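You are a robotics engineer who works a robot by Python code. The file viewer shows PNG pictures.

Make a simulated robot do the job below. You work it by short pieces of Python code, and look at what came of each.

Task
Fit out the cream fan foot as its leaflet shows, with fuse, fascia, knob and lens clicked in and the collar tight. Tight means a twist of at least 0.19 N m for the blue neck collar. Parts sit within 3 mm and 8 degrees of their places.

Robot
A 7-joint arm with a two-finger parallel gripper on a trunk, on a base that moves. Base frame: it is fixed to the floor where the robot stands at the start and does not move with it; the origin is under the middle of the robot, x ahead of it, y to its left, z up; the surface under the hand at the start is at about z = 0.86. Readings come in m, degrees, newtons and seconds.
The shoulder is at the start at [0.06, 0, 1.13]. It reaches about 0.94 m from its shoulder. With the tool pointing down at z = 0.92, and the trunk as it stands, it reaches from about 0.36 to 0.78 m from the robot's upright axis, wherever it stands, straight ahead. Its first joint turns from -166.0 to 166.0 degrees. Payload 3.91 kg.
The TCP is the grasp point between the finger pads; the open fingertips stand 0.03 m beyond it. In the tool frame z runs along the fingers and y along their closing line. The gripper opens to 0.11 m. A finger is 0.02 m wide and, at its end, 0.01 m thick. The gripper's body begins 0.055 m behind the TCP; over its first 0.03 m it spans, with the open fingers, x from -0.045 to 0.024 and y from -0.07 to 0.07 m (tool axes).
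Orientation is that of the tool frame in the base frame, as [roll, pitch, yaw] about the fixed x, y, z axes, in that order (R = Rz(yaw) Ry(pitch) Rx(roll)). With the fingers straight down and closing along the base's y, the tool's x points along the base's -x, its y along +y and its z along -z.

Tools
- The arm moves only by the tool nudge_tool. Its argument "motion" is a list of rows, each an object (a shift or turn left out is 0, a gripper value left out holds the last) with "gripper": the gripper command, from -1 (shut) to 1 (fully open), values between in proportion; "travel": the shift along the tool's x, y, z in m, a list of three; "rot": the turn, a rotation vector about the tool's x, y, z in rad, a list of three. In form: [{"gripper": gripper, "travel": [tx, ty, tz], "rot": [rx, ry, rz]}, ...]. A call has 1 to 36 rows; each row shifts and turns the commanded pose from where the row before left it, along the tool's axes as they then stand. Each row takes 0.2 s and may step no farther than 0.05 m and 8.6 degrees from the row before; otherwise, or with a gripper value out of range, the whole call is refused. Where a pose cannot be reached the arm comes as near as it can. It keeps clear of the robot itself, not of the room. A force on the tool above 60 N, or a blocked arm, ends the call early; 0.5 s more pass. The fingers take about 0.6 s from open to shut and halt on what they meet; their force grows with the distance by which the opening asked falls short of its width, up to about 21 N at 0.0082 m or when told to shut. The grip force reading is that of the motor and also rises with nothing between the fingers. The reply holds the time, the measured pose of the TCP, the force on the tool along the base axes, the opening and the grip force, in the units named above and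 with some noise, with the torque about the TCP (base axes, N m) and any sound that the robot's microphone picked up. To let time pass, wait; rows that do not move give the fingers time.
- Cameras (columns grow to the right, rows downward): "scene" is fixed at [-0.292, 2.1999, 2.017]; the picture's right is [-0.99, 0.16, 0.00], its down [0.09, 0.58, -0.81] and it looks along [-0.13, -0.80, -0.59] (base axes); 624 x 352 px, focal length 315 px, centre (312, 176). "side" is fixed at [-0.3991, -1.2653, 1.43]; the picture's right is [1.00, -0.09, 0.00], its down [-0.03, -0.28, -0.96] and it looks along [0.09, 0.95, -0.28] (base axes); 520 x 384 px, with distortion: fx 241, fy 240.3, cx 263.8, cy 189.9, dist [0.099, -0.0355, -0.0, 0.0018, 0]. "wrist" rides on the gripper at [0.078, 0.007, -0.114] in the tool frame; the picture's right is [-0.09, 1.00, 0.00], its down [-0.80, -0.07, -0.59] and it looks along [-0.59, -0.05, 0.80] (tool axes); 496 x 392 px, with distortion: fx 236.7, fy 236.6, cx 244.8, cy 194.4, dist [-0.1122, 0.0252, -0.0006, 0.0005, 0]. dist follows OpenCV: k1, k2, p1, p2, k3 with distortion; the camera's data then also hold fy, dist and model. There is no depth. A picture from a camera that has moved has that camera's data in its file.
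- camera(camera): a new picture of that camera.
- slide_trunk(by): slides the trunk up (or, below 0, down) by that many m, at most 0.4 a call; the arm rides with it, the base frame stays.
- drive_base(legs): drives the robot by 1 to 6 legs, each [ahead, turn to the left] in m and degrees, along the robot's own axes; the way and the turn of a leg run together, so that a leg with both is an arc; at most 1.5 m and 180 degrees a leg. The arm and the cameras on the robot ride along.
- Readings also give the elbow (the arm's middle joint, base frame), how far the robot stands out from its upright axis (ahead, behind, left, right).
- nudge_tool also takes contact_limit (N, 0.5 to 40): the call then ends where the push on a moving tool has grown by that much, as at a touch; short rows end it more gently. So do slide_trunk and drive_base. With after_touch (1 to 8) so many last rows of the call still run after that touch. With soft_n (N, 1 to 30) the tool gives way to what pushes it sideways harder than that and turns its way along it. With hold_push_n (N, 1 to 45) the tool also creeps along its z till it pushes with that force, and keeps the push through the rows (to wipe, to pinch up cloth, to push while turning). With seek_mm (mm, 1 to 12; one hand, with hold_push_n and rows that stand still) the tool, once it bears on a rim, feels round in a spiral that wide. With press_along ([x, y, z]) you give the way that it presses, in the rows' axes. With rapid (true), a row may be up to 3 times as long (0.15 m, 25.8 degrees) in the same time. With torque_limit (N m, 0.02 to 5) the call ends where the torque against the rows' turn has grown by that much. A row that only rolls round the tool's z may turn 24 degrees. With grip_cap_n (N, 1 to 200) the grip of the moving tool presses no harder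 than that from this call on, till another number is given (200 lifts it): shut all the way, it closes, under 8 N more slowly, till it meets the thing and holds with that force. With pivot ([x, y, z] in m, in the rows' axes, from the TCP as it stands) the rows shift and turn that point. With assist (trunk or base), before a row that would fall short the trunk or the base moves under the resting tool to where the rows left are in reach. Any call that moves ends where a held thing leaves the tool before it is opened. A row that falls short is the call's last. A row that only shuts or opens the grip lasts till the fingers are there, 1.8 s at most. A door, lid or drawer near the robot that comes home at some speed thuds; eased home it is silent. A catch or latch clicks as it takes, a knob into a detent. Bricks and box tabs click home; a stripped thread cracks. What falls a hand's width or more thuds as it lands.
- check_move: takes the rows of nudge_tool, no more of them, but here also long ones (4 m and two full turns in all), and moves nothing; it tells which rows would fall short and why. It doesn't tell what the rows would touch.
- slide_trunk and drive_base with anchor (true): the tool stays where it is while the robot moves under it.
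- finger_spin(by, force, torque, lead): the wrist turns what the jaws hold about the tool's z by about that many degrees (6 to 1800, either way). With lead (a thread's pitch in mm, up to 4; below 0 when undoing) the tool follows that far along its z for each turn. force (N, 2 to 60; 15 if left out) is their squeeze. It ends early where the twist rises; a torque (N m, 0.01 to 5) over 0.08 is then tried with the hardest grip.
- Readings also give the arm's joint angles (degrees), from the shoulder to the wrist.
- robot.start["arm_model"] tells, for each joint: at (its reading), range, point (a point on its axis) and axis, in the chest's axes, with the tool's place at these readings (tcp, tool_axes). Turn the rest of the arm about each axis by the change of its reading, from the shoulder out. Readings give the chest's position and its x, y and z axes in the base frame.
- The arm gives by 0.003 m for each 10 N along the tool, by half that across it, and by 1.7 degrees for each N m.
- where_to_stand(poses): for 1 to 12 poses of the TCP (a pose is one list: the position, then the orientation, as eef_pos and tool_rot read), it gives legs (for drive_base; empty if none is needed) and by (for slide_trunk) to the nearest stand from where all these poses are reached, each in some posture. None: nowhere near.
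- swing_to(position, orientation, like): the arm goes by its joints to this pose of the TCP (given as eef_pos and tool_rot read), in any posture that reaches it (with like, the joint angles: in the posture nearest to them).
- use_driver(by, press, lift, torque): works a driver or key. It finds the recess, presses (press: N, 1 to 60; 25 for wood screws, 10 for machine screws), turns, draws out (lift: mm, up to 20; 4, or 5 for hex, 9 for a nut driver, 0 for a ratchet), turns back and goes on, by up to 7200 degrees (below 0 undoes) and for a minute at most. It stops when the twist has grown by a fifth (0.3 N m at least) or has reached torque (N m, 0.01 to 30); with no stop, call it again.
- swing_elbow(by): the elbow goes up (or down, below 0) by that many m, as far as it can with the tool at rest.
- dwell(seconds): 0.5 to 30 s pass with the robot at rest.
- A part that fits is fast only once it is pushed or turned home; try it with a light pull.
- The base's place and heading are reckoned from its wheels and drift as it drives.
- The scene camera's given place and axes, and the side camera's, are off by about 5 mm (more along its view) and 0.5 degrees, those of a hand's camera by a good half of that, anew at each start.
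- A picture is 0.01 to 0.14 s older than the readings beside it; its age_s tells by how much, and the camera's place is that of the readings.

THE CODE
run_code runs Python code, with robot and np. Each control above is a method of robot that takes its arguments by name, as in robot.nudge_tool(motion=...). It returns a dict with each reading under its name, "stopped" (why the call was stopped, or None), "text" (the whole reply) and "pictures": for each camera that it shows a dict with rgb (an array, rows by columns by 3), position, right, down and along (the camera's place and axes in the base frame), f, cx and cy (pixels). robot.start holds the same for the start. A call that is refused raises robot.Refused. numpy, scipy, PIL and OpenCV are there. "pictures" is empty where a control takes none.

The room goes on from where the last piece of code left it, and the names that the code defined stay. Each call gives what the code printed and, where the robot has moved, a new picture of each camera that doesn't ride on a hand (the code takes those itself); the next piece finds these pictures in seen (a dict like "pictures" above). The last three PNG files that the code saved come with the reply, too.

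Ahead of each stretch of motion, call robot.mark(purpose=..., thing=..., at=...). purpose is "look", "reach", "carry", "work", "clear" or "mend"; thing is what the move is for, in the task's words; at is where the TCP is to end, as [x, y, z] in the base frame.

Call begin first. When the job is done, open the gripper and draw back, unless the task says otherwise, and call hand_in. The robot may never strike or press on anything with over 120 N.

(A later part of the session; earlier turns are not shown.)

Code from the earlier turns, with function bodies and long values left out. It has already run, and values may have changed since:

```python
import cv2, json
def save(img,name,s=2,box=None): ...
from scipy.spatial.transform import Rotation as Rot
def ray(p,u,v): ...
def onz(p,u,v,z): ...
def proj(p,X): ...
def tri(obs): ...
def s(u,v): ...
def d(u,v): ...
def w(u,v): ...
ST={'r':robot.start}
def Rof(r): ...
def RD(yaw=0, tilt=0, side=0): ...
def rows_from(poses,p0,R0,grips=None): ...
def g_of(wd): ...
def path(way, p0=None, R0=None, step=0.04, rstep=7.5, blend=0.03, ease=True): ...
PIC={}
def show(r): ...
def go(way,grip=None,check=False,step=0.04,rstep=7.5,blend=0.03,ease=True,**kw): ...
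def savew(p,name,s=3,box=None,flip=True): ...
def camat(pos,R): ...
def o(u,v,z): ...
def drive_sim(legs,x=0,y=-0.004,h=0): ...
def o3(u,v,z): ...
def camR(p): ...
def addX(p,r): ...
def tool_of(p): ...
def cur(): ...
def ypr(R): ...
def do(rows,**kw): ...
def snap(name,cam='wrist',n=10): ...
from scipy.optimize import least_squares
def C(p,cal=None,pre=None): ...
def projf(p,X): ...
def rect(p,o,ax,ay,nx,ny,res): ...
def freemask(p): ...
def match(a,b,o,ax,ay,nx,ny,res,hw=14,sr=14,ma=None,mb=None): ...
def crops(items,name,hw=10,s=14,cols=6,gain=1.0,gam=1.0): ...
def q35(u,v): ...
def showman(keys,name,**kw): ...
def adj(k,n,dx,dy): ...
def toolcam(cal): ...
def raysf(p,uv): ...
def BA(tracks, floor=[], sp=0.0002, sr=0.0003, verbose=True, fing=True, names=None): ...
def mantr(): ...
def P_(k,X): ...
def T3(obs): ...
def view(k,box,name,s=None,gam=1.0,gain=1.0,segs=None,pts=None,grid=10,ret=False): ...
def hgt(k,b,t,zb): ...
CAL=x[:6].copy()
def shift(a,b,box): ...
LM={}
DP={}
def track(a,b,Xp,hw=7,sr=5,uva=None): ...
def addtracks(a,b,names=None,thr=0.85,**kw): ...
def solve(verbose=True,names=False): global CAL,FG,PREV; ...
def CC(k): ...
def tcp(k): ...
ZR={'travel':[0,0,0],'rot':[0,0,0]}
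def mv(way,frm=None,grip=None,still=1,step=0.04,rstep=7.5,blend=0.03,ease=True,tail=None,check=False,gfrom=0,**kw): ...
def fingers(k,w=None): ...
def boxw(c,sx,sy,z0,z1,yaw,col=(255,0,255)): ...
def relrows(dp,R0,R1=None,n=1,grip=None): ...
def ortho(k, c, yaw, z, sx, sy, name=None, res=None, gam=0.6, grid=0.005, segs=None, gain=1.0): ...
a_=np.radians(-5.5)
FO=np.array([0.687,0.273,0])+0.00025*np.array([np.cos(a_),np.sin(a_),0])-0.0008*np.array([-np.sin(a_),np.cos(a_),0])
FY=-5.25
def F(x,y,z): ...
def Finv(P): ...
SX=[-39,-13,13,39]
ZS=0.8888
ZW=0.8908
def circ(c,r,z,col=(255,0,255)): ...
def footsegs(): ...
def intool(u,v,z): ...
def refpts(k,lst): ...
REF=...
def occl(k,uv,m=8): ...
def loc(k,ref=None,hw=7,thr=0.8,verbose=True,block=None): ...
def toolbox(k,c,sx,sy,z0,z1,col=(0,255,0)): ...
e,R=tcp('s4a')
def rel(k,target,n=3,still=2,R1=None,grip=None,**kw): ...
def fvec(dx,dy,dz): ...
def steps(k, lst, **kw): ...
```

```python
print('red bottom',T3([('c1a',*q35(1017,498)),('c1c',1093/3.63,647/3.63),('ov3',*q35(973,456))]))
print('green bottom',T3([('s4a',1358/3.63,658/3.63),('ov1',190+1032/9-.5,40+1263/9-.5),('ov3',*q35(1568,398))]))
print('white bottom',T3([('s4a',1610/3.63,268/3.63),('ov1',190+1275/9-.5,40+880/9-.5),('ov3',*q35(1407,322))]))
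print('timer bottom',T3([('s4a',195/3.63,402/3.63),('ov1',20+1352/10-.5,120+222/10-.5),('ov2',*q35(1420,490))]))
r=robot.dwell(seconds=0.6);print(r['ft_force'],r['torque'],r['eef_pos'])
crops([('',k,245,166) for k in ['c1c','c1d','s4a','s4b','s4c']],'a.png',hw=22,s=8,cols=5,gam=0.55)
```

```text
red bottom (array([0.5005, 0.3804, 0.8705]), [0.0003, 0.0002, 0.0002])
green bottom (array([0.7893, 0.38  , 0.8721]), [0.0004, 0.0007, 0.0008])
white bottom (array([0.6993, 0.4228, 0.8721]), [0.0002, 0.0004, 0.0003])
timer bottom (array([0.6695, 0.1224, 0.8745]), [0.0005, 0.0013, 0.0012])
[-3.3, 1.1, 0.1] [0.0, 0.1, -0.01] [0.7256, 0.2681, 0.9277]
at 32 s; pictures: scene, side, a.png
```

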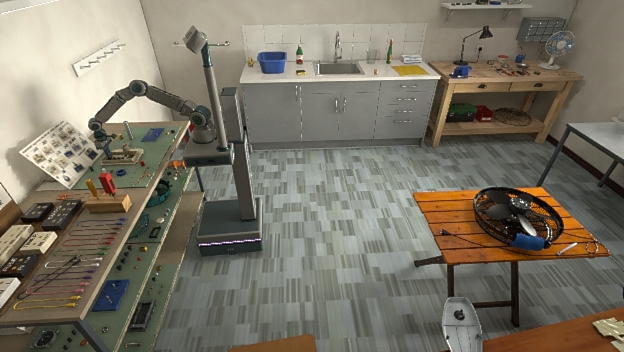

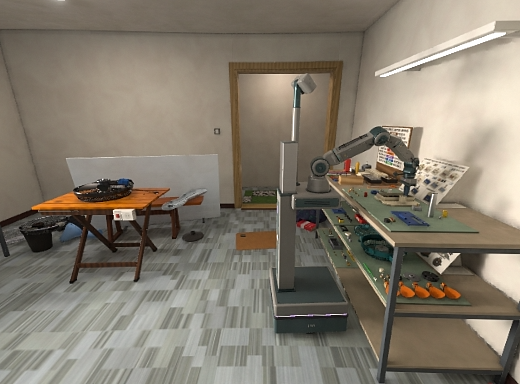

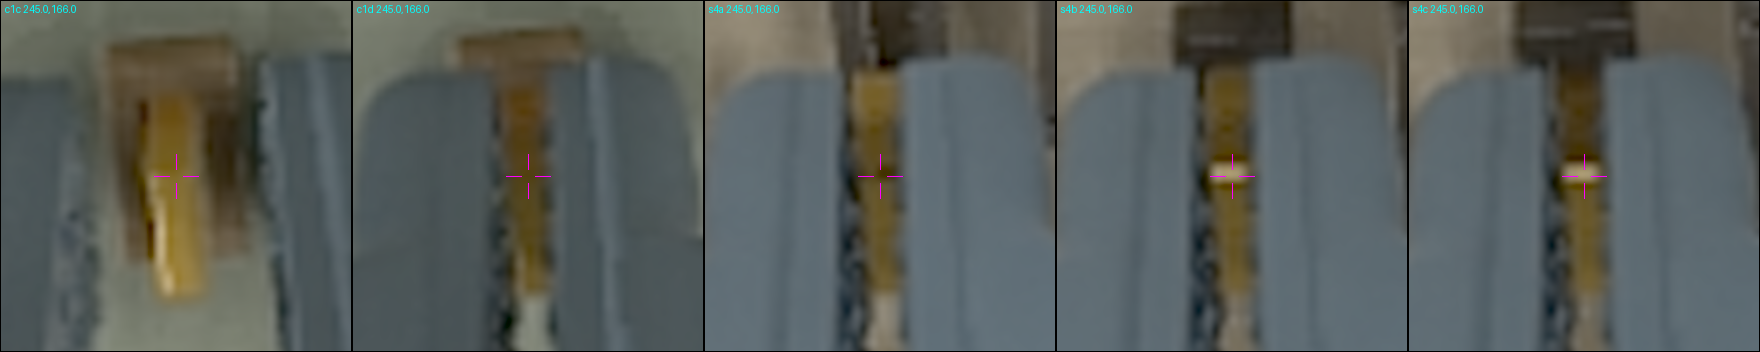

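```python
r=steps('s4c',[(-0.8,0,0),(0,0,-1),(0,0,-1),(0,0,-1.5),(0,0,-1.5),(0,0,-1.5),(0,0,-1),(0,0,-1),(0,0,0),(0,0,0)],contact_limit=5)
snap('s4d');loc('s4d')
view('s4d',(215,105,305,190),'a.png',s=9,gam=0.55,segs=footsegs()+toolbox('s4d',(-0.0009,0),0.012,0.004,0.0223,0.0383))
```

```text
clock=33.2 eef_pos=[0.7251, 0.2682, 0.9272] tool_rot=[-179.8, 0.2, 174.4] ft_force=[-0.3, -0.1, -0.3] torque=[0.01, -0.01, -0.03] gripper_width=0.0029 finger_force=20.7 STOP stopped in row 5: the force on the tool changed by as much as was asked; the commanded pose now lies on the row's line, as far along as the tool got
    joint angles: [10.3, 55.8, 25.3, 76.8, -26.4, 53.2, 24.4]
    joints allow a turn about the tool's z of: [200.0, -210.0]
    stopped in row 5: the force on the tool changed by as much as was asked; the commanded pose now lies on the row's line, as far along as the tool got
    true [0.7261 0.2682 0.9292] [-5.62  0.18 -0.05]
loc s4d: n=17 med=0.29 corr [-0.94  0.72 -0.62] [0.   0.01 0.04] tcp [0.7251 0.269  0.9285] foot [38.083   0.2591  0.9285] [-5.58  0.17 -0.05]
at 33 s; pictures: scene, side, a.png
```

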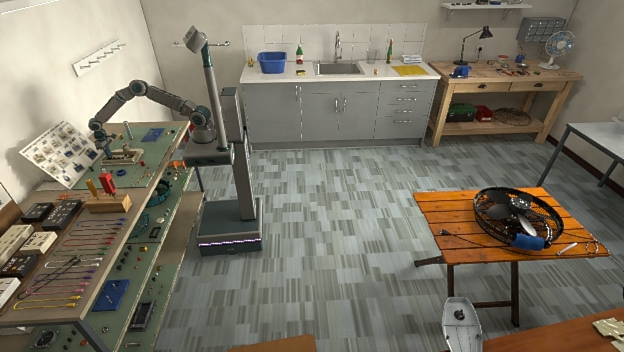

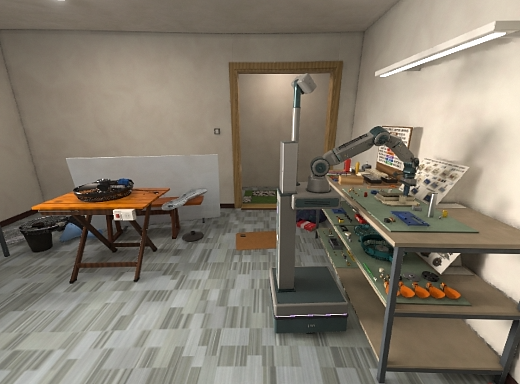

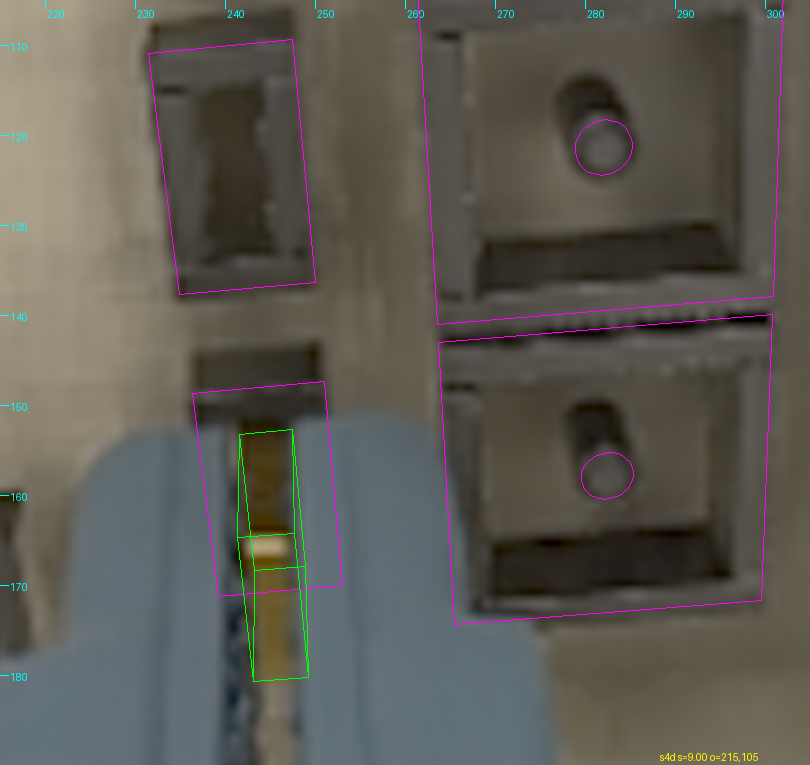

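```python
r=steps('s4d',[(-0.5,-0.35,0.3),(0,0,0),(0,0,-1),(0,0,-1),(0,0,-1.5),(0,0,-1.5),(0,0,-1.5),(0,0,-1),(0,0,-1),(0,0,0),(0,0,0)],contact_limit=5)
snap('s4e');loc('s4e')
view('s4e',(215,105,305,190),'a.png',s=9,gam=0.55,segs=footsegs()+toolbox('s4e',(-0.0011,0),0.012,0.004,0.0223,0.0393))
```

```text
clock=35.5 eef_pos=[0.7251, 0.2688, 0.9209] tool_rot=[-179.8, 0.2, 174.4] ft_force=[-1.5, 0.9, 2.5] torque=[-0.01, 0.03, 0.01] gripper_width=0.0029 finger_force=20.7  
    mean force: [-0.49, -0.08, 2.38]
    joint angles: [10.1, 56.4, 25.0, 76.8, -26.6, 52.4, 24.5]
    joints allow a turn about the tool's z of: [200.0, -210.0]
    true [0.7254 0.2686 0.9219] [-5.64  0.16 -0.14]
loc s4e: n=17 med=0.30 corr [-0.32 -0.07 -0.68] [-0.01  0.01  0.03] tcp [0.7251 0.2685 0.9213] foot [38.0853 -0.1834  0.9213] [-5.61  0.14 -0.15]
at 36 s; pictures: scene, side, a.png
```

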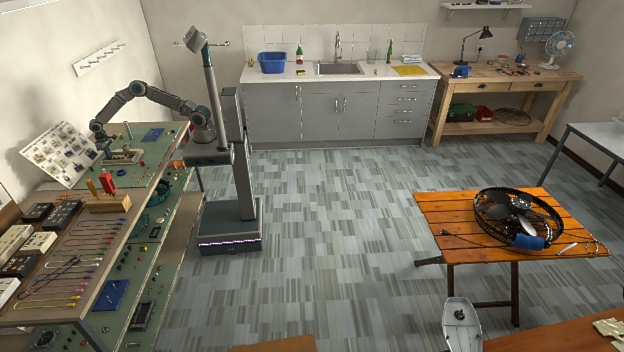

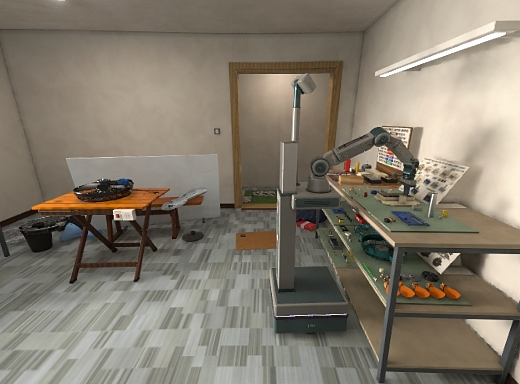

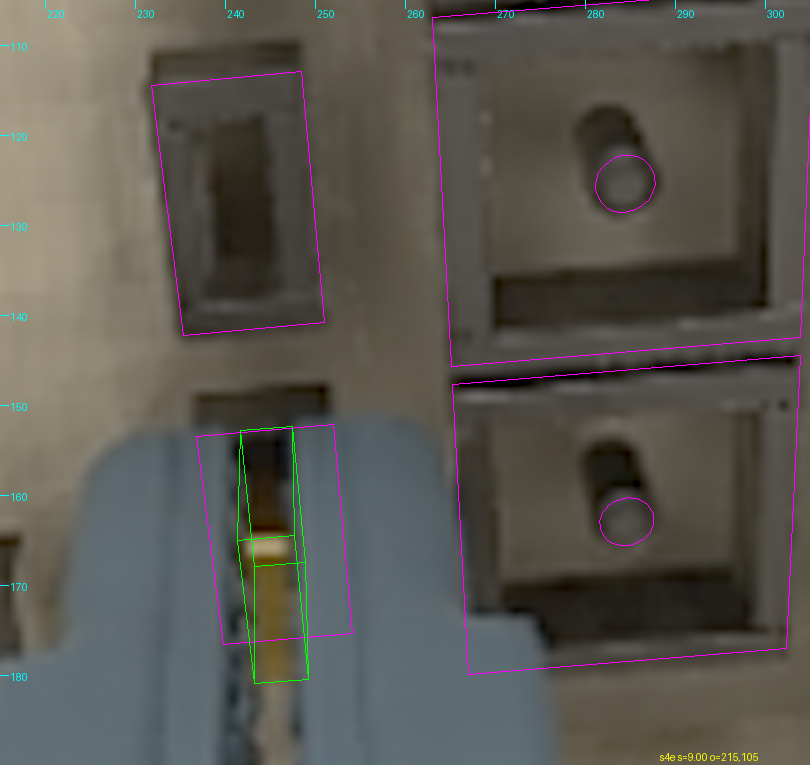

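```python
def markp(purpose,thing,at): robot.mark(purpose=purpose,thing=thing,at=[round(float(x),4) for x in at])
def release_go(k,wopen,way,thing,nxt,wtravel=None,up=0.02,step=0.035,blend=0.015,still=2):
    e,R=tcp(k)
    markp('clear',thing,e+[0,0,up])
    ps=path([(e+[0,0,up],R)]+way,e,R,step,7.5,blend)
    j=next(i for i,q in enumerate(ps) if q[0][2]>e[2]+up*0.9)
    gs=[g_of(wopen) if i<=j or wtravel is None else g_of(wtravel) for i in range(len(ps))]
    r=robot.nudge_tool(motion=[{'gripper':g_of(wopen)}]);ST['r']=r;print('opened',r['gripper_width'],r['ft_force'])
    markp('reach',nxt,way[-1][0])
    return do(rows_from(ps,e,R,gs)+[dict(ZR) for i in range(still)])
e,R=tcp('s4e');c2=np.array([0.4674,0.4511,0])
r=release_go('s4e',0.007,[((e[0]-0.005,e[1]+0.003,0.965),RD(-8)),((c2[0]+0.015,c2[1]-0.01,0.965),RD(-92)),(c2+[0,0,0.945],RD(-95.5)),(c2+[0,0,0.927],RD(-95.5))],'brass contact 1','brass contact 2',wtravel=0.014)
snap('c2a')
KREF=[('c1c',LM['h2']),('c1c',LM['peg2']),('c1c',LM['peg1']),('c1b',LM['peg2']),('c1c',LM['lens']),('ov3',LM['peg3']),('ov3',LM['h2']+[0.0049,0.0498,0])]
loc('c2a',KREF,hw=9,thr=0.75)
H=[LM['h1']+i*np.array([0.00485,0.0498,0]) for i in range(4)]
def kitsegs(): 
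    o=[]
    for h in H: o+=boxw(h,0.010,0.018,None,0.875,-5.5)+boxw(h,0.004,0.012,None,0.8872,-5.5,(0,255,0))
    return o
view('c2a',(150,0,400,200),'a.png',s=4.5,gam=0.7,segs=kitsegs()+fingers('c2a'),pts=list(LM.values()),grid=20)
```

```text
opened 0.0075 [0.0, -1.7, 0.7]
clock=40.0 eef_pos=[0.4658, 0.4525, 0.9257] tool_rot=[179.9, 0.0, 84.7] ft_force=[-0.4, 0.3, 0.0] torque=[0.0, 0.03, 0.01] gripper_width=0.0139 finger_force=0.2  
    mean force: [0.4, 0.01, -0.07]
    joint angles: [-29.4, 32.0, 3.2, 123.3, -4.1, 24.7, 128.9]
    joints allow a turn about the tool's z of: [110.0, -360.0]
    true [0.4639 0.4526 0.9259] [-95.4    0.04   0.01]
loc c2a: n=4 med=0.46 corr [-0.07 -0.56 -0.07] [-0.01  0.   -0.  ] tcp [0.4638 0.452  0.9258] foot [-238.9039  158.6111    0.9258] [-95.4    0.04   0.  ]
at 40 s; pictures: scene, side, a.png
```

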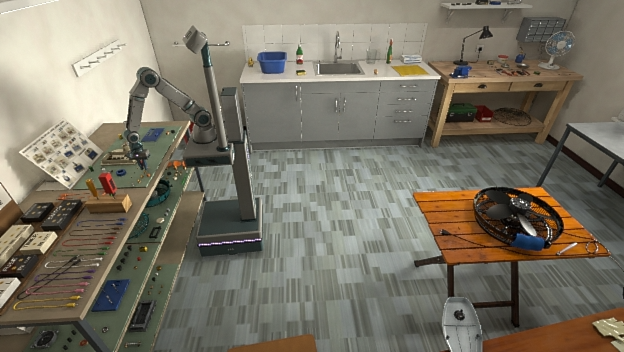

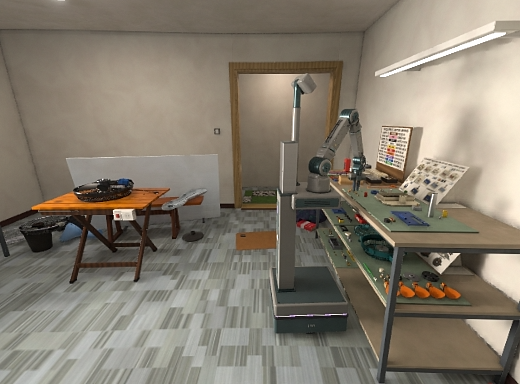

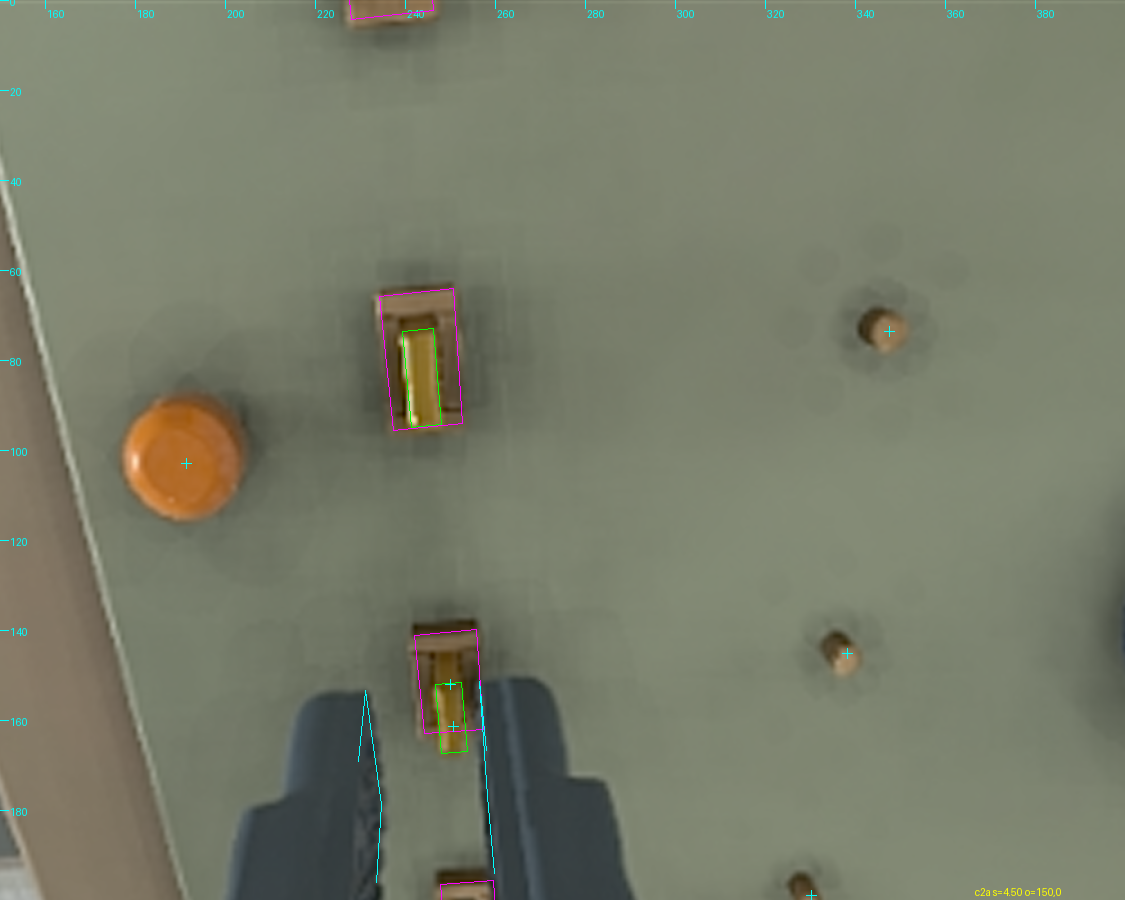

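```python
CMD={'p':tcp('c2a')[0]+[0.0005,0,0],'R':tcp('c2a')[1]}
LOG=[]
def do(rows,quiet=False,**kw):
    r=robot.nudge_tool(motion=rows,**kw);ST['r']=r
    p=robot.camera(camera='wrist')['pictures']['wrist'];e,R=tool_of(p)
    pc,Rc=CMD['p'].copy(),CMD['R']
    for row in rows:
        pc=pc+Rc.apply(row.get('travel',[0,0,0]));Rc=Rc*Rot.from_rotvec(row.get('rot',[0,0,0]))
    em=(e+np.array(r['eef_pos']))/2;Rm=Rot.concatenate([R,Rof(r)]).mean()
    dp=em-pc;dr=(Rm*Rc.inv()).as_rotvec()
    far=np.linalg.norm(dp)>0.005 or r['stopped'] or any(k in kw for k in ('soft_n','hold_push_n'))
    CMD['p']=pc+dp*(1 if far else 0.35);CMD['R']=Rot.from_rotvec(dr*(1 if np.linalg.norm(dr)>0.015 else 0.25))*Rc
    LOG.append((rows,em,Rm,r['stopped']))
    if not quiet:
        print(f"t={r['clock']} pos={em} ypr={ypr(Rm).round(2)} F={r['ft_force']} T={r['torque']} w={r['gripper_width']} grip={r['finger_force']} | act-cmd",(dp*1e3).round(1),np.degrees(dr).round(2))
        for l in r['text'].split('\n'):
            if not l.startswith(('clock','eef_pos','tool_rot','ft_force','torque','gripper_width','finger_force','elbow','trunk travel','robot x','stands out','chest','joint angles','joints allow')): print('   ',l)
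    return r
def rel(k,target,n=3,still=2,R1=None,grip=None,extra=[],**kw):
    e,R=tcp(k);dp=np.array(target)-e;print('shift mm',(dp*1e3).round(2))
    return do(relrows(dp,R,R1,n=n,grip=grip)+[dict(ZR) for i in range(still)]+extra,**kw)
def travel(way,grip=None,gfrom=0,step=0.035,rstep=7.5,blend=0.015,still=2,pre=[],check=False,**kw):
    ps=path(way,CMD['p'],CMD['R'],step,rstep,blend)
    gs=None if grip is None else [g_of(grip) if i>=gfrom else None for i in range(len(ps))]
    rows=pre+rows_from(ps,CMD['p'],CMD['R'],gs)+[dict(ZR) for i in range(still)]
    if check: print(len(rows),robot.check_move(motion=rows)['text']);return
    return do(rows,**kw)
markp('reach','brass contact 2',H[1]*[1,1,0]+[0,0,0.91])
e,R=tcp('c2a');t=np.array([H[1][0]-0.0001,H[1][1]+0.0002,0.9098]);dp=t-e;print(dp)
rows=relrows(dp*[1,1,0.35],R)+relrows(dp*[0,0,0.65],R,n=2)+[dict(ZR),{'gripper':-1}]
r=do(rows)
snap('c2b');loc('c2b',KREF+[('c2a',H[2]),('c2a',LM['peg3']),('c2a',LM['peg2']),('c2a',LM['lens'])],hw=9,thr=0.75)
crops([('',k,245,166) for k in ['c1d','c2b']],'a.png',hw=22,s=10,cols=2,gam=0.55)
```

```text
[ 0.0034 -0.0007 -0.016 ]
t=41.5 pos=[0.4679 0.4491 0.9098] ypr=[-95.33  -0.09   0.02] F=[-2.4, 0.4, 1.0] T=[0.02, 0.1, 0.0] w=0.003 grip=20.8 | act-cmd [ 0.2 -2.2  0. ] [0.02 0.14 0.07]
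    mean force: [-0.85, 0.37, 0.53]
loc c2b: n=7 med=0.31 corr [-0.03 -1.06 -0.19] [-0.02 -0.01 -0.03] tcp [0.4675 0.4494 0.91  ] foot [-234.985   156.3867    0.91  ] [-95.39  -0.08   0.02]
at 42 s; pictures: scene, side, a.png
```

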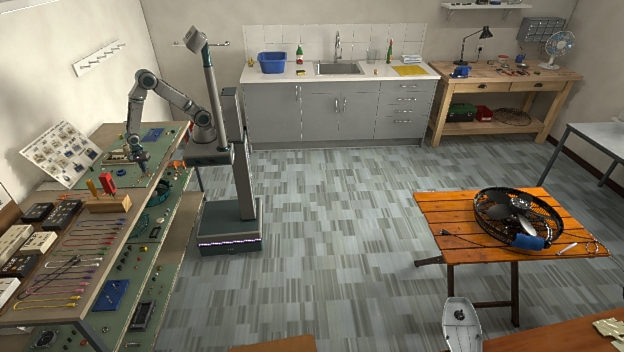

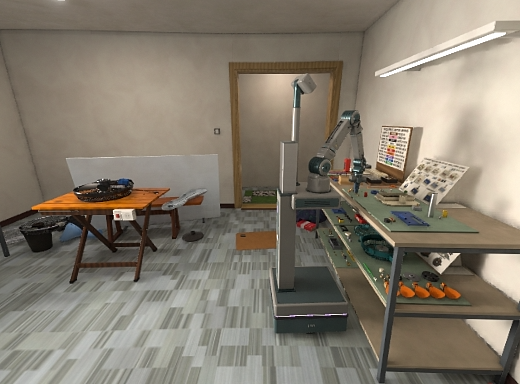

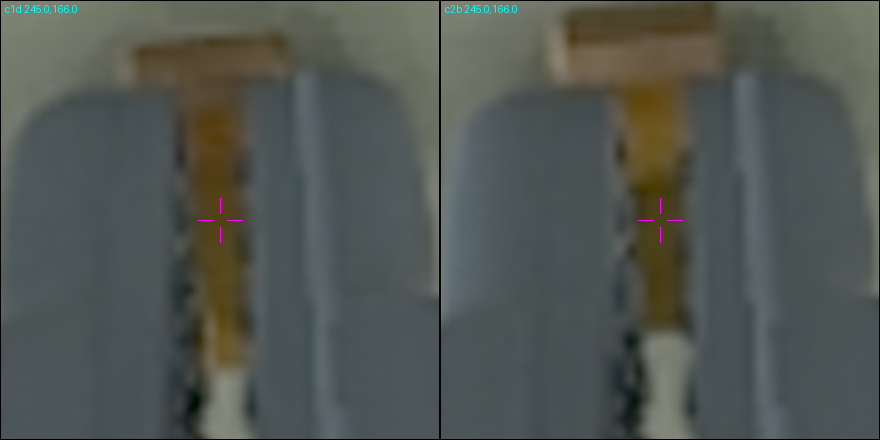

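```python
def prof(k,v0=146,v1=186):
    p=PIC[k]['f32'];out=[]
    for v in range(v0,v1):
        u=244.4+(v-153)*0.055;q=cv2.getRectSubPix(p,(3,1),(u,float(v)))[0].mean(0);out.append(q)
    return np.array(out)
def blade_edges(k):
    q=prof(k);ch=(q[:,0]-q[:,2])/(q.sum(1)+10);vs=np.arange(146,186)
    lo=np.median(ch[-3:]);hi=np.median(ch[22:28]);th=(lo+hi)/2
    j=max(i for i in range(len(ch)-1) if ch[i]>th>=ch[i+1]);far=vs[j]+(ch[j]-th)/(ch[j]-ch[j+1])
    hi=np.median(ch[9:14]);lo=np.median(ch[:3]);th=(lo+hi)/2
    js=[i for i in range(12) if ch[i]<th<=ch[i+1]];near=vs[js[0]]+(th-ch[js[0]])/(ch[js[0]+1]-ch[js[0]]) if js else np.nan
    return round(float(near),2),round(float(far),2)
for k in ['c1d','s4a','s4b','s4d','c2b']: print(k,blade_edges(k))
e,R=tcp('c2b');t=F(14.2,-0.2,0.934)
markp('carry','brass contact 2',F(14.2,-0.2,0.922))
p0=CMD['p']
r=travel([(p0+[0,0,0.025],CMD['R']),(p0+[0.01,-0.006,0.06],RD(-90)),(t+[-0.02,0.012,0.036],RD(-10)),(t+[0,0,0.02],RD(FY)),(t,RD(FY))],still=1)
REF=[q for q in REF if np.linalg.norm((q[1]-F(39,0,0))[:2])>0.011]
for i in range(3):
    snap('s3a',n=4);loc('s3a');r=robot.dwell(seconds=0.5)
snap('s3a');loc('s3a');print(blade_edges('s3a'))
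view('s3a',(215,105,305,190),'a.png',s=9,gam=0.55,segs=footsegs())
```

```text
c1d (148.95, 180.53)
s4a (152.49, 180.46)
s4b (153.13, 180.44)
s4d (151.76, 180.52)
c2b (152.05, 176.62)
t=45.2 pos=[0.7059 0.27   0.9313] ypr=[-5.48 -0.18 -0.14] F=[-0.2, -0.6, 0.0] T=[0.01, 0.03, -0.03] w=0.0031 grip=20.7 | act-cmd [ 4.6 -0.7 -2.7] [-0.14  0.18 -0.23]
loc s3a: n=14 med=0.46 corr [-0.23 -0.49  0.34] [-0.01  0.01  0.05] tcp [0.7055 0.2697 0.9317] foot [18.4939 -0.8181  0.9317] [-5.52 -0.15 -0.12]
loc s3a: n=14 med=0.48 corr [-0.28 -0.42  0.3 ] [-0.01  0.01  0.05] tcp [0.7054 0.27   0.9317] foot [18.3237 -0.5321  0.9317] [-5.57 -0.14 -0.12]
loc s3a: n=13 med=0.43 corr [-0.26 -0.47  0.23] [-0.01  0.01  0.04] tcp [0.7054 0.2699 0.9317] foot [18.3356 -0.5992  0.9317] [-5.58 -0.14 -0.12]
loc s3a: n=13 med=0.44 corr [-0.26 -0.49  0.26] [-0.01  0.01  0.05] tcp [0.7054 0.2699 0.9317] foot [18.3412 -0.6165  0.9317] [-5.58 -0.14 -0.12]
(147.92, 177.17)
at 47 s; pictures: scene, side, a.png
```

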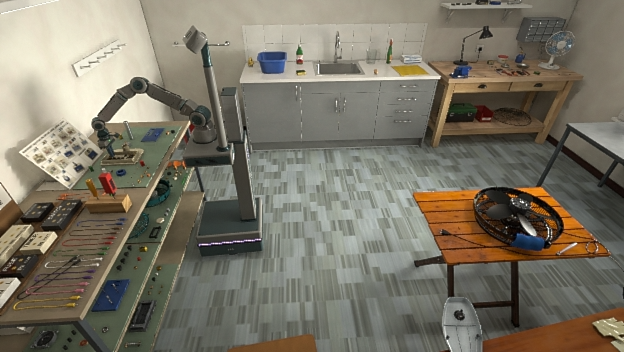

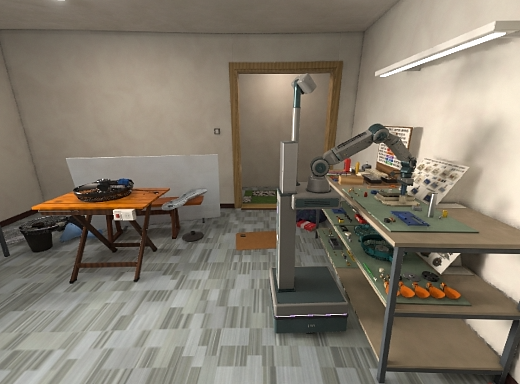

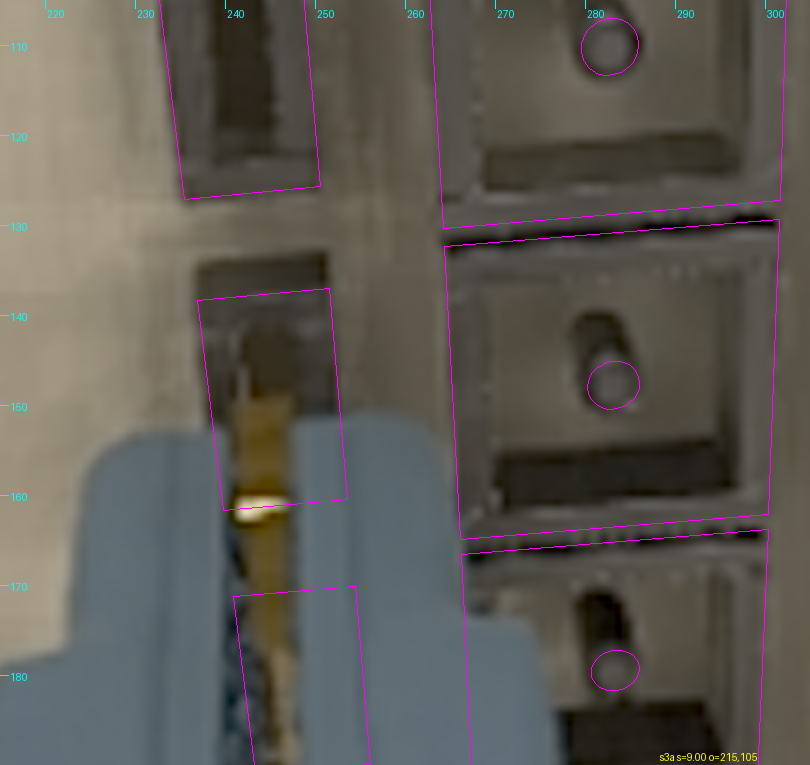

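```python
r=steps('s3a',[(-2.0,0.25,0),(-1.3,0.15,-0.5),(0,0,0),(0,0,0)])
snap('s3b');loc('s3b');print(blade_edges('s3b'))
view('s3b',(215,105,305,190),'a.png',s=9,gam=0.55,segs=footsegs())
```

```text
t=47.5 pos=[0.701  0.2711 0.9321] ypr=[-5.48 -0.2  -0.19] F=[-0.1, -0.1, 0.5] T=[0.02, -0.05, 0.02] w=0.0031 grip=21.3 | act-cmd [-1.6  0.4  1.4] [-0.15  0.16 -0.17]
    mean force: [-0.11, 0.03, 0.29]
loc s3b: n=12 med=0.51 corr [ 0.05  0.01 -0.08] [-0.01  0.    0.04] tcp [0.7012 0.271  0.9321] foot [14.102   0.1613  0.9321] [-5.42 -0.19 -0.2 ]
(147.82, 176.37)
at 48 s; pictures: scene, side, a.png
```

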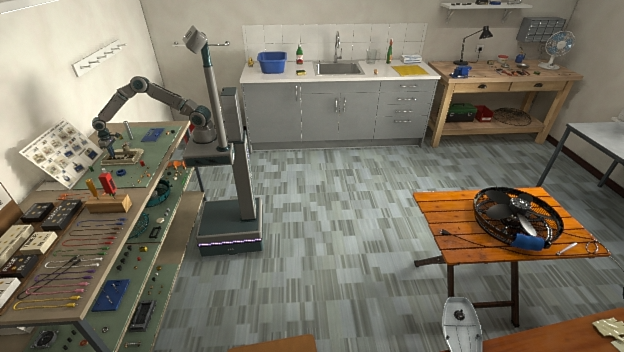

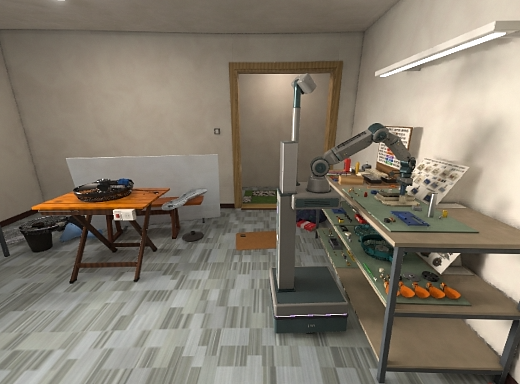

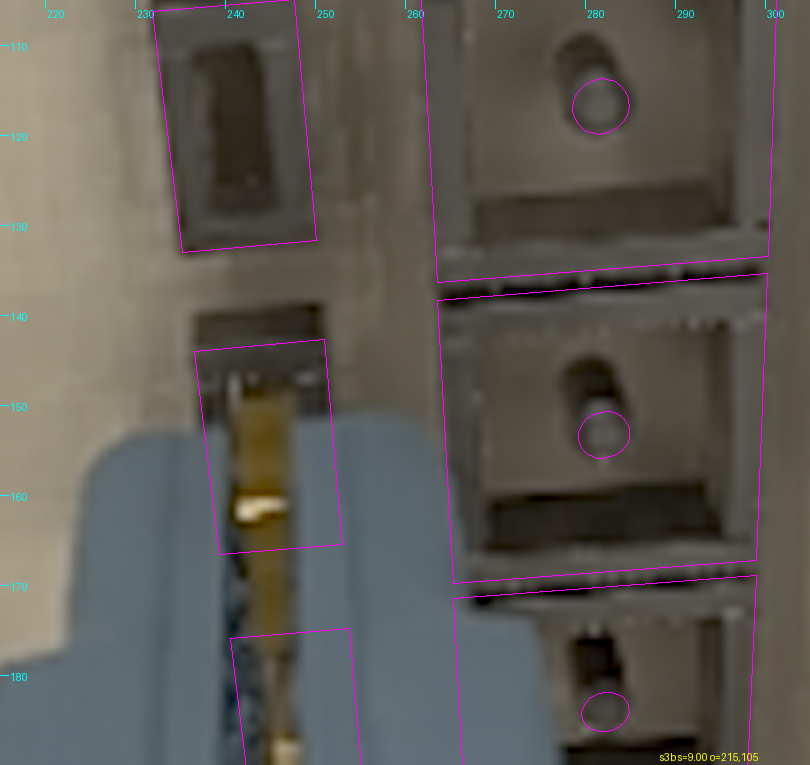

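```python
r=steps('s3b',[(0.6,-0.3,-0.8),(0,0,-0.8),(0,0,-1),(0,0,-1.5),(0,0,-2),(0,0,-2),(0,0,-1.5),(0,0,-1),(0,0,0),(0,0,0)],contact_limit=5)
snap('s3c');loc('s3c');print(blade_edges('s3c'))
view('s3c',(215,105,305,190),'a.png',s=7,gam=0.55,segs=footsegs())
```

```text
t=49.7 pos=[0.7022 0.2705 0.9219] ypr=[-5.44 -0.19 -0.09] F=[0.9, 0.7, -0.2] T=[0.04, -0.02, 0.02] w=0.0031 grip=21.4 | act-cmd [-0.5  0.1  1.3] [-0.01  0.1  -0.09]
    mean force: [0.13, 0.41, 0.54]
loc s3c: n=10 med=0.59 corr [ 0.22 -0.49 -1.35] [-0.01  0.01  0.02] tcp [0.7018 0.2704 0.9212] foot [14.7636 -0.4439  0.9212] [-5.46 -0.17 -0.  ]
(152.94, 178.41)
at 50 s; pictures: scene, side, a.png
```

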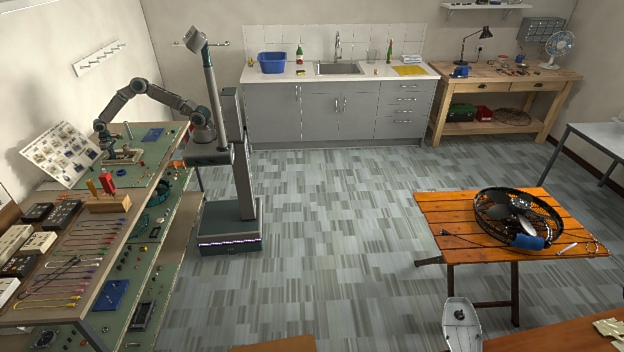

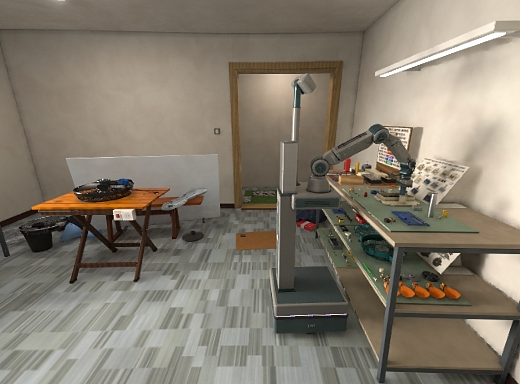

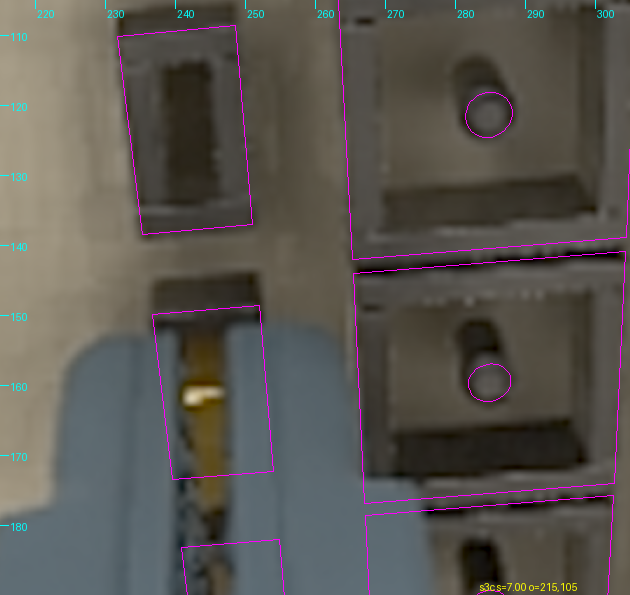

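```python
def release_go(wopen,way,thing,nxt,wtravel=None,up=0.02,step=0.032,blend=0.015,still=2,rstep=7.5):
    markp('clear',thing,CMD['p']+[0,0,up])
    r=do([{'gripper':g_of(wopen)}],quiet=True);print('opened',r['gripper_width'],r['ft_force'])
    e,R=CMD['p'],CMD['R']
    ps=path([(e+[0,0,up],R)]+way,e,R,step,rstep,blend)
    j=next(i for i,q in enumerate(ps) if q[0][2]>e[2]+up*0.9)
    gs=[g_of(wopen) if i<=j or wtravel is None else g_of(wtravel) for i in range(len(ps))]
    markp('reach',nxt,way[-1][0])
    return do(rows_from(ps,e,R,gs)+[dict(ZR) for i in range(still)])
def to_blade(i,thing):
    e=CMD['p'];c=H[i]*[1,1,0]
    release_go(0.007,[((e[0]-0.005,e[1]+0.003,0.965),RD(-8)),((c[0]+0.015,c[1]-0.01,0.965),RD(-92)),(c+[0,0,0.945],RD(-95.5)),(c+[0,0,0.927],RD(-95.5))],thing,f'brass contact {i+1}',wtravel=0.014)
to_blade(2,'brass contact 2')
KREF=[('c2a',H[2]),('c2a',LM['peg3']),('c2a',LM['peg2']),('c2a',LM['lens']),('ov3',LM['peg4']),('ov3',H[3])]
snap('c3a');loc('c3a',KREF,hw=9,thr=0.7)
view('c3a',(150,0,400,200),'a.png',s=4,gam=0.7,segs=kitsegs()+fingers('c3a'),pts=list(LM.values()),grid=20)
```

```text
opened 0.006 [0.5, 0.2, 0.5]
t=54.2 pos=[0.4698 0.5007 0.9271] ypr=[-95.39   0.16  -0.04] F=[0.3, 0.1, -0.2] T=[-0.01, 0.01, -0.05] w=0.014 grip=0.0 | act-cmd [-2.4 -0.3  0.1] [-0.04 -0.16  0.11]
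    mean force: [0.22, 0.17, -0.8]
loc c3a: n=3 med=0.95 corr [-0.45 -1.01  0.81] [-0.01  0.   -0.01] tcp [0.4696 0.5002 0.9283] foot [-237.4804  207.1508    0.9283] [-95.49   0.22  -0.08]
at 54 s; pictures: scene, side, a.png
```

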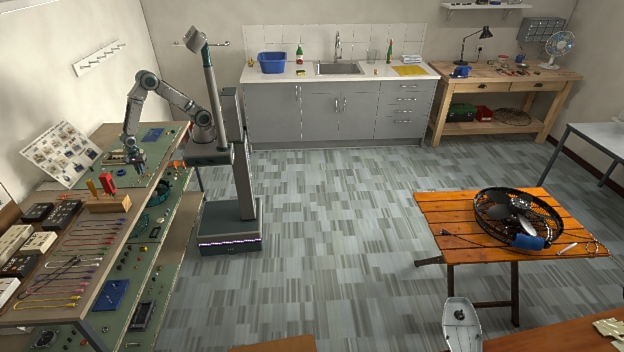

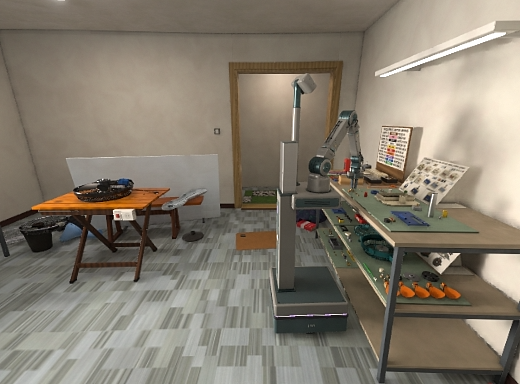

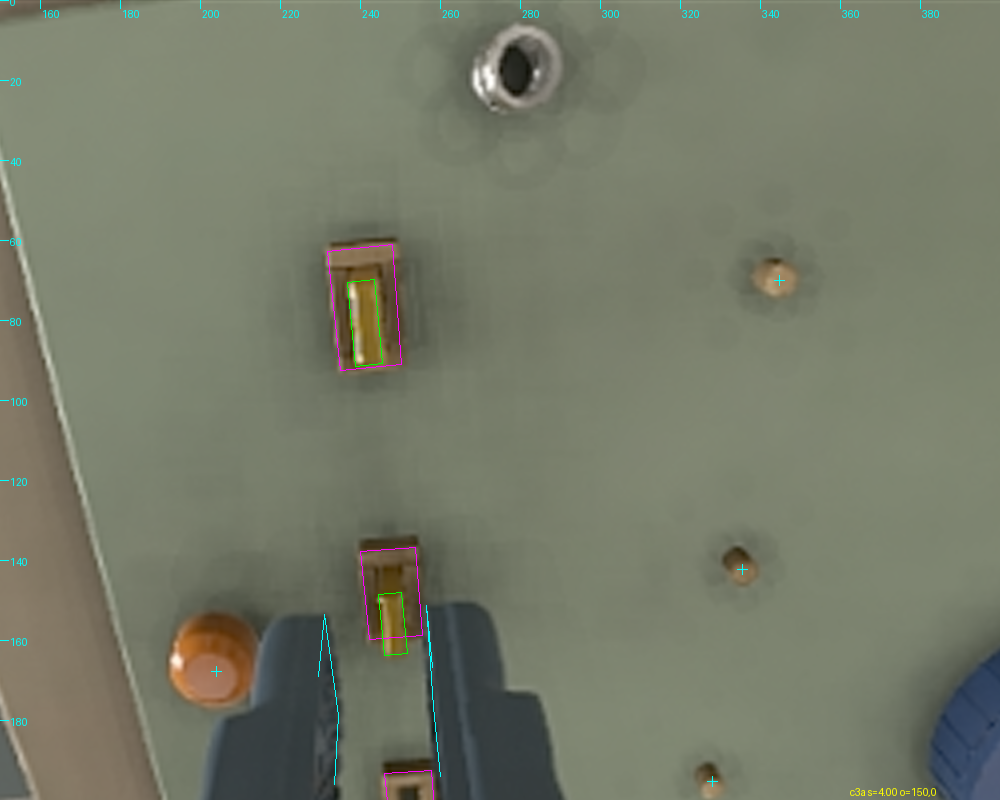

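```python
def pick_blade(i,k,ref):
    markp('reach',f'brass contact {i+1}',H[i]*[1,1,0]+[0,0,0.91])
    e,R=tcp(k);dp=np.array([H[i][0],H[i][1]+0.0003,0.9098])-e
    r=do(relrows(dp*[1,1,0.35],R)+relrows(dp*[0,0,0.65],R,n=2)+[dict(ZR),{'gripper':-1}])
    k2=k[:-1]+'b';snap(k2);loc(k2,ref,hw=9,thr=0.75);print(blade_edges(k2));return r
r=pick_blade(2,'c3a',[('c3a',H[3]),('c3a',LM['peg3']),('c3a',LM['peg4']),('c3a',LM['peg2'])])
def carry_blade(i,sx,k):
    far=blade_edges(f'c{i+1}b')[1];z=tcp(f'c{i+1}b')[0][2]
    dx=((180.5-far)-(z-0.9091)*1e3*0.6)/1.31;print('dx',dx)
    t=F(sx-1+dx,-0.2,0.9345);markp('carry',f'brass contact {i+1}',t-[0,0,0.013]);p0=CMD['p']
    travel([(p0+[0,0,0.025],CMD['R']),(p0+[0.01,-0.006,0.06],RD(-90)),(t+[-0.02,0.012,0.036],RD(-10)),(t+[-0.002,0,0.02],RD(FY)),(t-[0.002,0,0],RD(FY))],step=0.03,still=2)
    snap(k);loc(k);print(blade_edges(k))
if 0.002<r['gripper_width']<0.004:
    carry_blade(2,-13,'s2a')
    view('s2a',(130,0,350,200),'a.png',s=5,gam=0.55,segs=footsegs())
```

```text
t=55.7 pos=[0.4723 0.5018 0.9076] ypr=[-95.4    0.17  -0.02] F=[1.9, 0.6, 0.6] T=[0.01, -0.08, 0.02] w=0.0032 grip=20.9 | act-cmd [-1.5 -0.1 -1. ] [-0.01 -0.13  0.07]
    mean force: [0.73, 0.02, 0.17]
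loc c3b: n=4 med=0.24 corr [-0.41 -0.16  1.4 ] [-0.02 -0.   -0.01] tcp [0.4714 0.5024 0.9091] foot [-235.9207  209.5041    0.9091] [-95.51   0.25  -0.06]
(149.66, 181.53)
dx -0.7943909754898406
t=59.4 pos=[0.6697 0.2732 0.9344] ypr=[-5.11  0.21  0.06] F=[-0.1, 0.2, -0.3] T=[0.02, 0.02, -0.02] w=0.0033 grip=20.3 | act-cmd [-0.7 -0.2 -0.1] [ 0.06 -0.21  0.14]
    mean force: [0.14, -0.03, -0.28]
loc s2a: n=3 med=0.37 corr [-0.29 -0.34  0.19] [-0.  0.  0.] tcp [0.6686 0.2734 0.9342] foot [-18.5565  -0.4956   0.9342] [-5.11  0.3   0.03]
(154.87, 180.91)
at 59 s; pictures: scene, side, a.png
```

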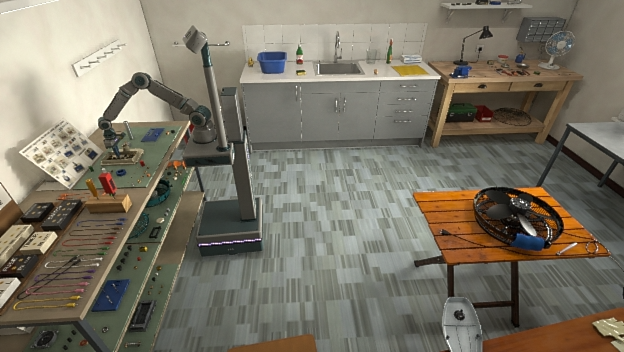

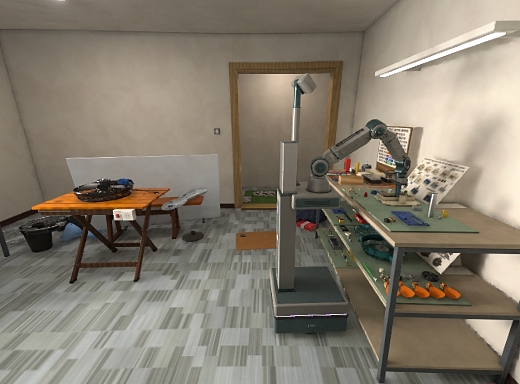

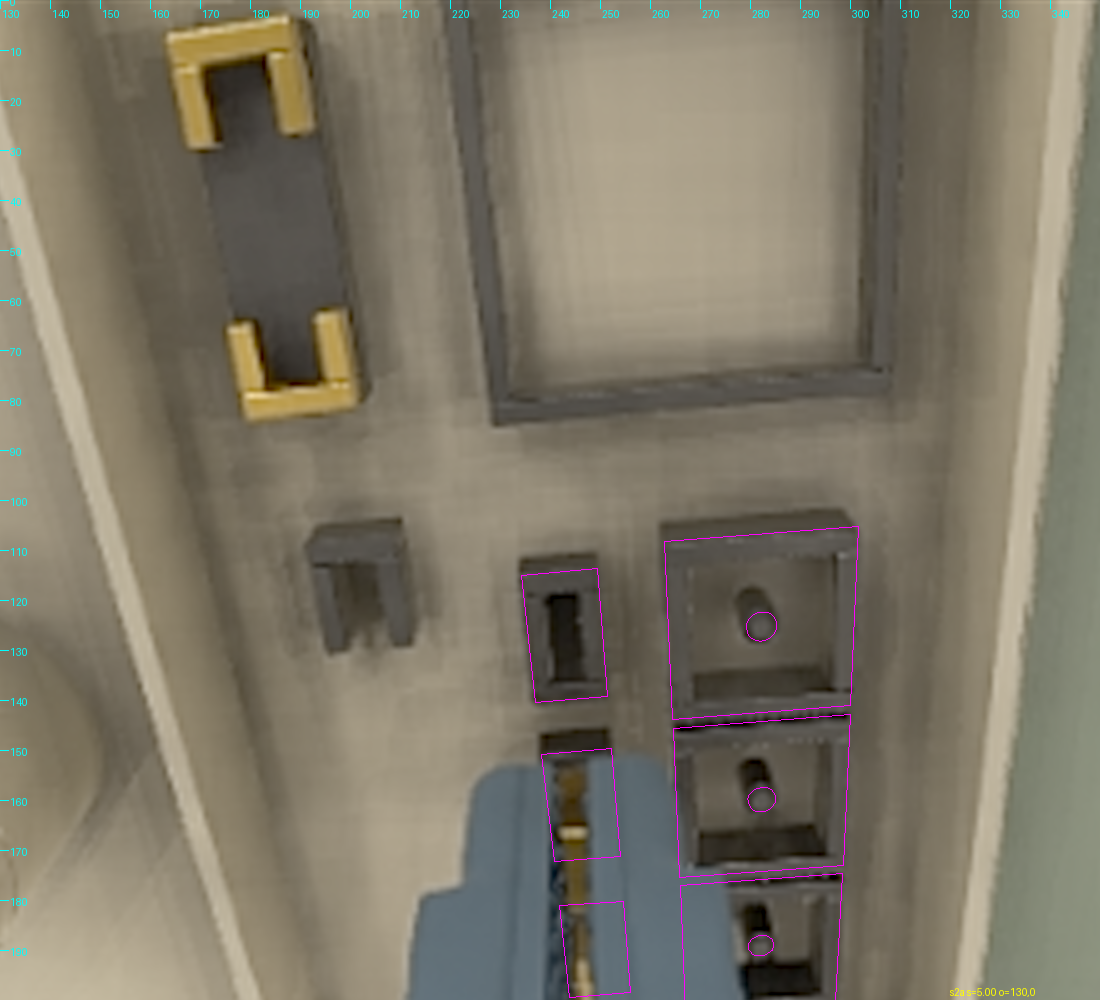

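```python
ortho('s2a',F(-70,0,0),FY,0.889,0.12,0.12,'a.png',res=0.00011)
print({k:Finv(LM[k]).round(4).tolist() for k in ['rimA','rimB','rimC','rimD']})
def TF(obs): 
    X,e=T3(obs);return Finv(X).round(4),e
print('clip far outer -y',TF([('s2a',130+245/5,421/5),('ov1',190+252/9-.5,40+592/9-.5),('ov2',*q35(1393,238))]))
print('clip near outer -y',TF([('s2a',130+167/5,33/5),('ov1',190+228/9-.5,40+335/9-.5),('ov2',*q35(1297,232))]))
print('pocket far outer -y',TF([('s2a',130+493/5,427/5),('ov1',190+432/9-.5,40+597/9-.5),('ov2',405.0,44.3)]))
print('fork near',TF([('s2a',130+327/5,657/5),('s4a',652/3.63,121/3.63),('ov2',416.3,65.7),('ov1',221.5,123.4)]))
```

```text
{'rimA': [-127.8165, -51.5212, 0.9052], 'rimB': [-129.0811, 54.6756, 0.9068], 'rimC': [67.5941, 55.6253, 0.9065], 'rimD': [66.2249, -51.1615, 0.9082]}
clip far outer -y (array([-71.9311, -34.5409,   0.8966]), [0.0002, 0.0002, 0.0003])
clip near outer -y (array([-110.8126,  -34.8825,    0.8932]), [0.0001, 0.0004, 0.0005])
pocket far outer -y (array([-67.1505,  -5.9899,   0.8902]), [0.0003, 0.0002, 0.0001])
fork near (array([-40.2772, -31.9104,   0.8904]), [0.0004, 0.0005, 0.0005, 0.0003])
at 59 s; pictures: a.png
```

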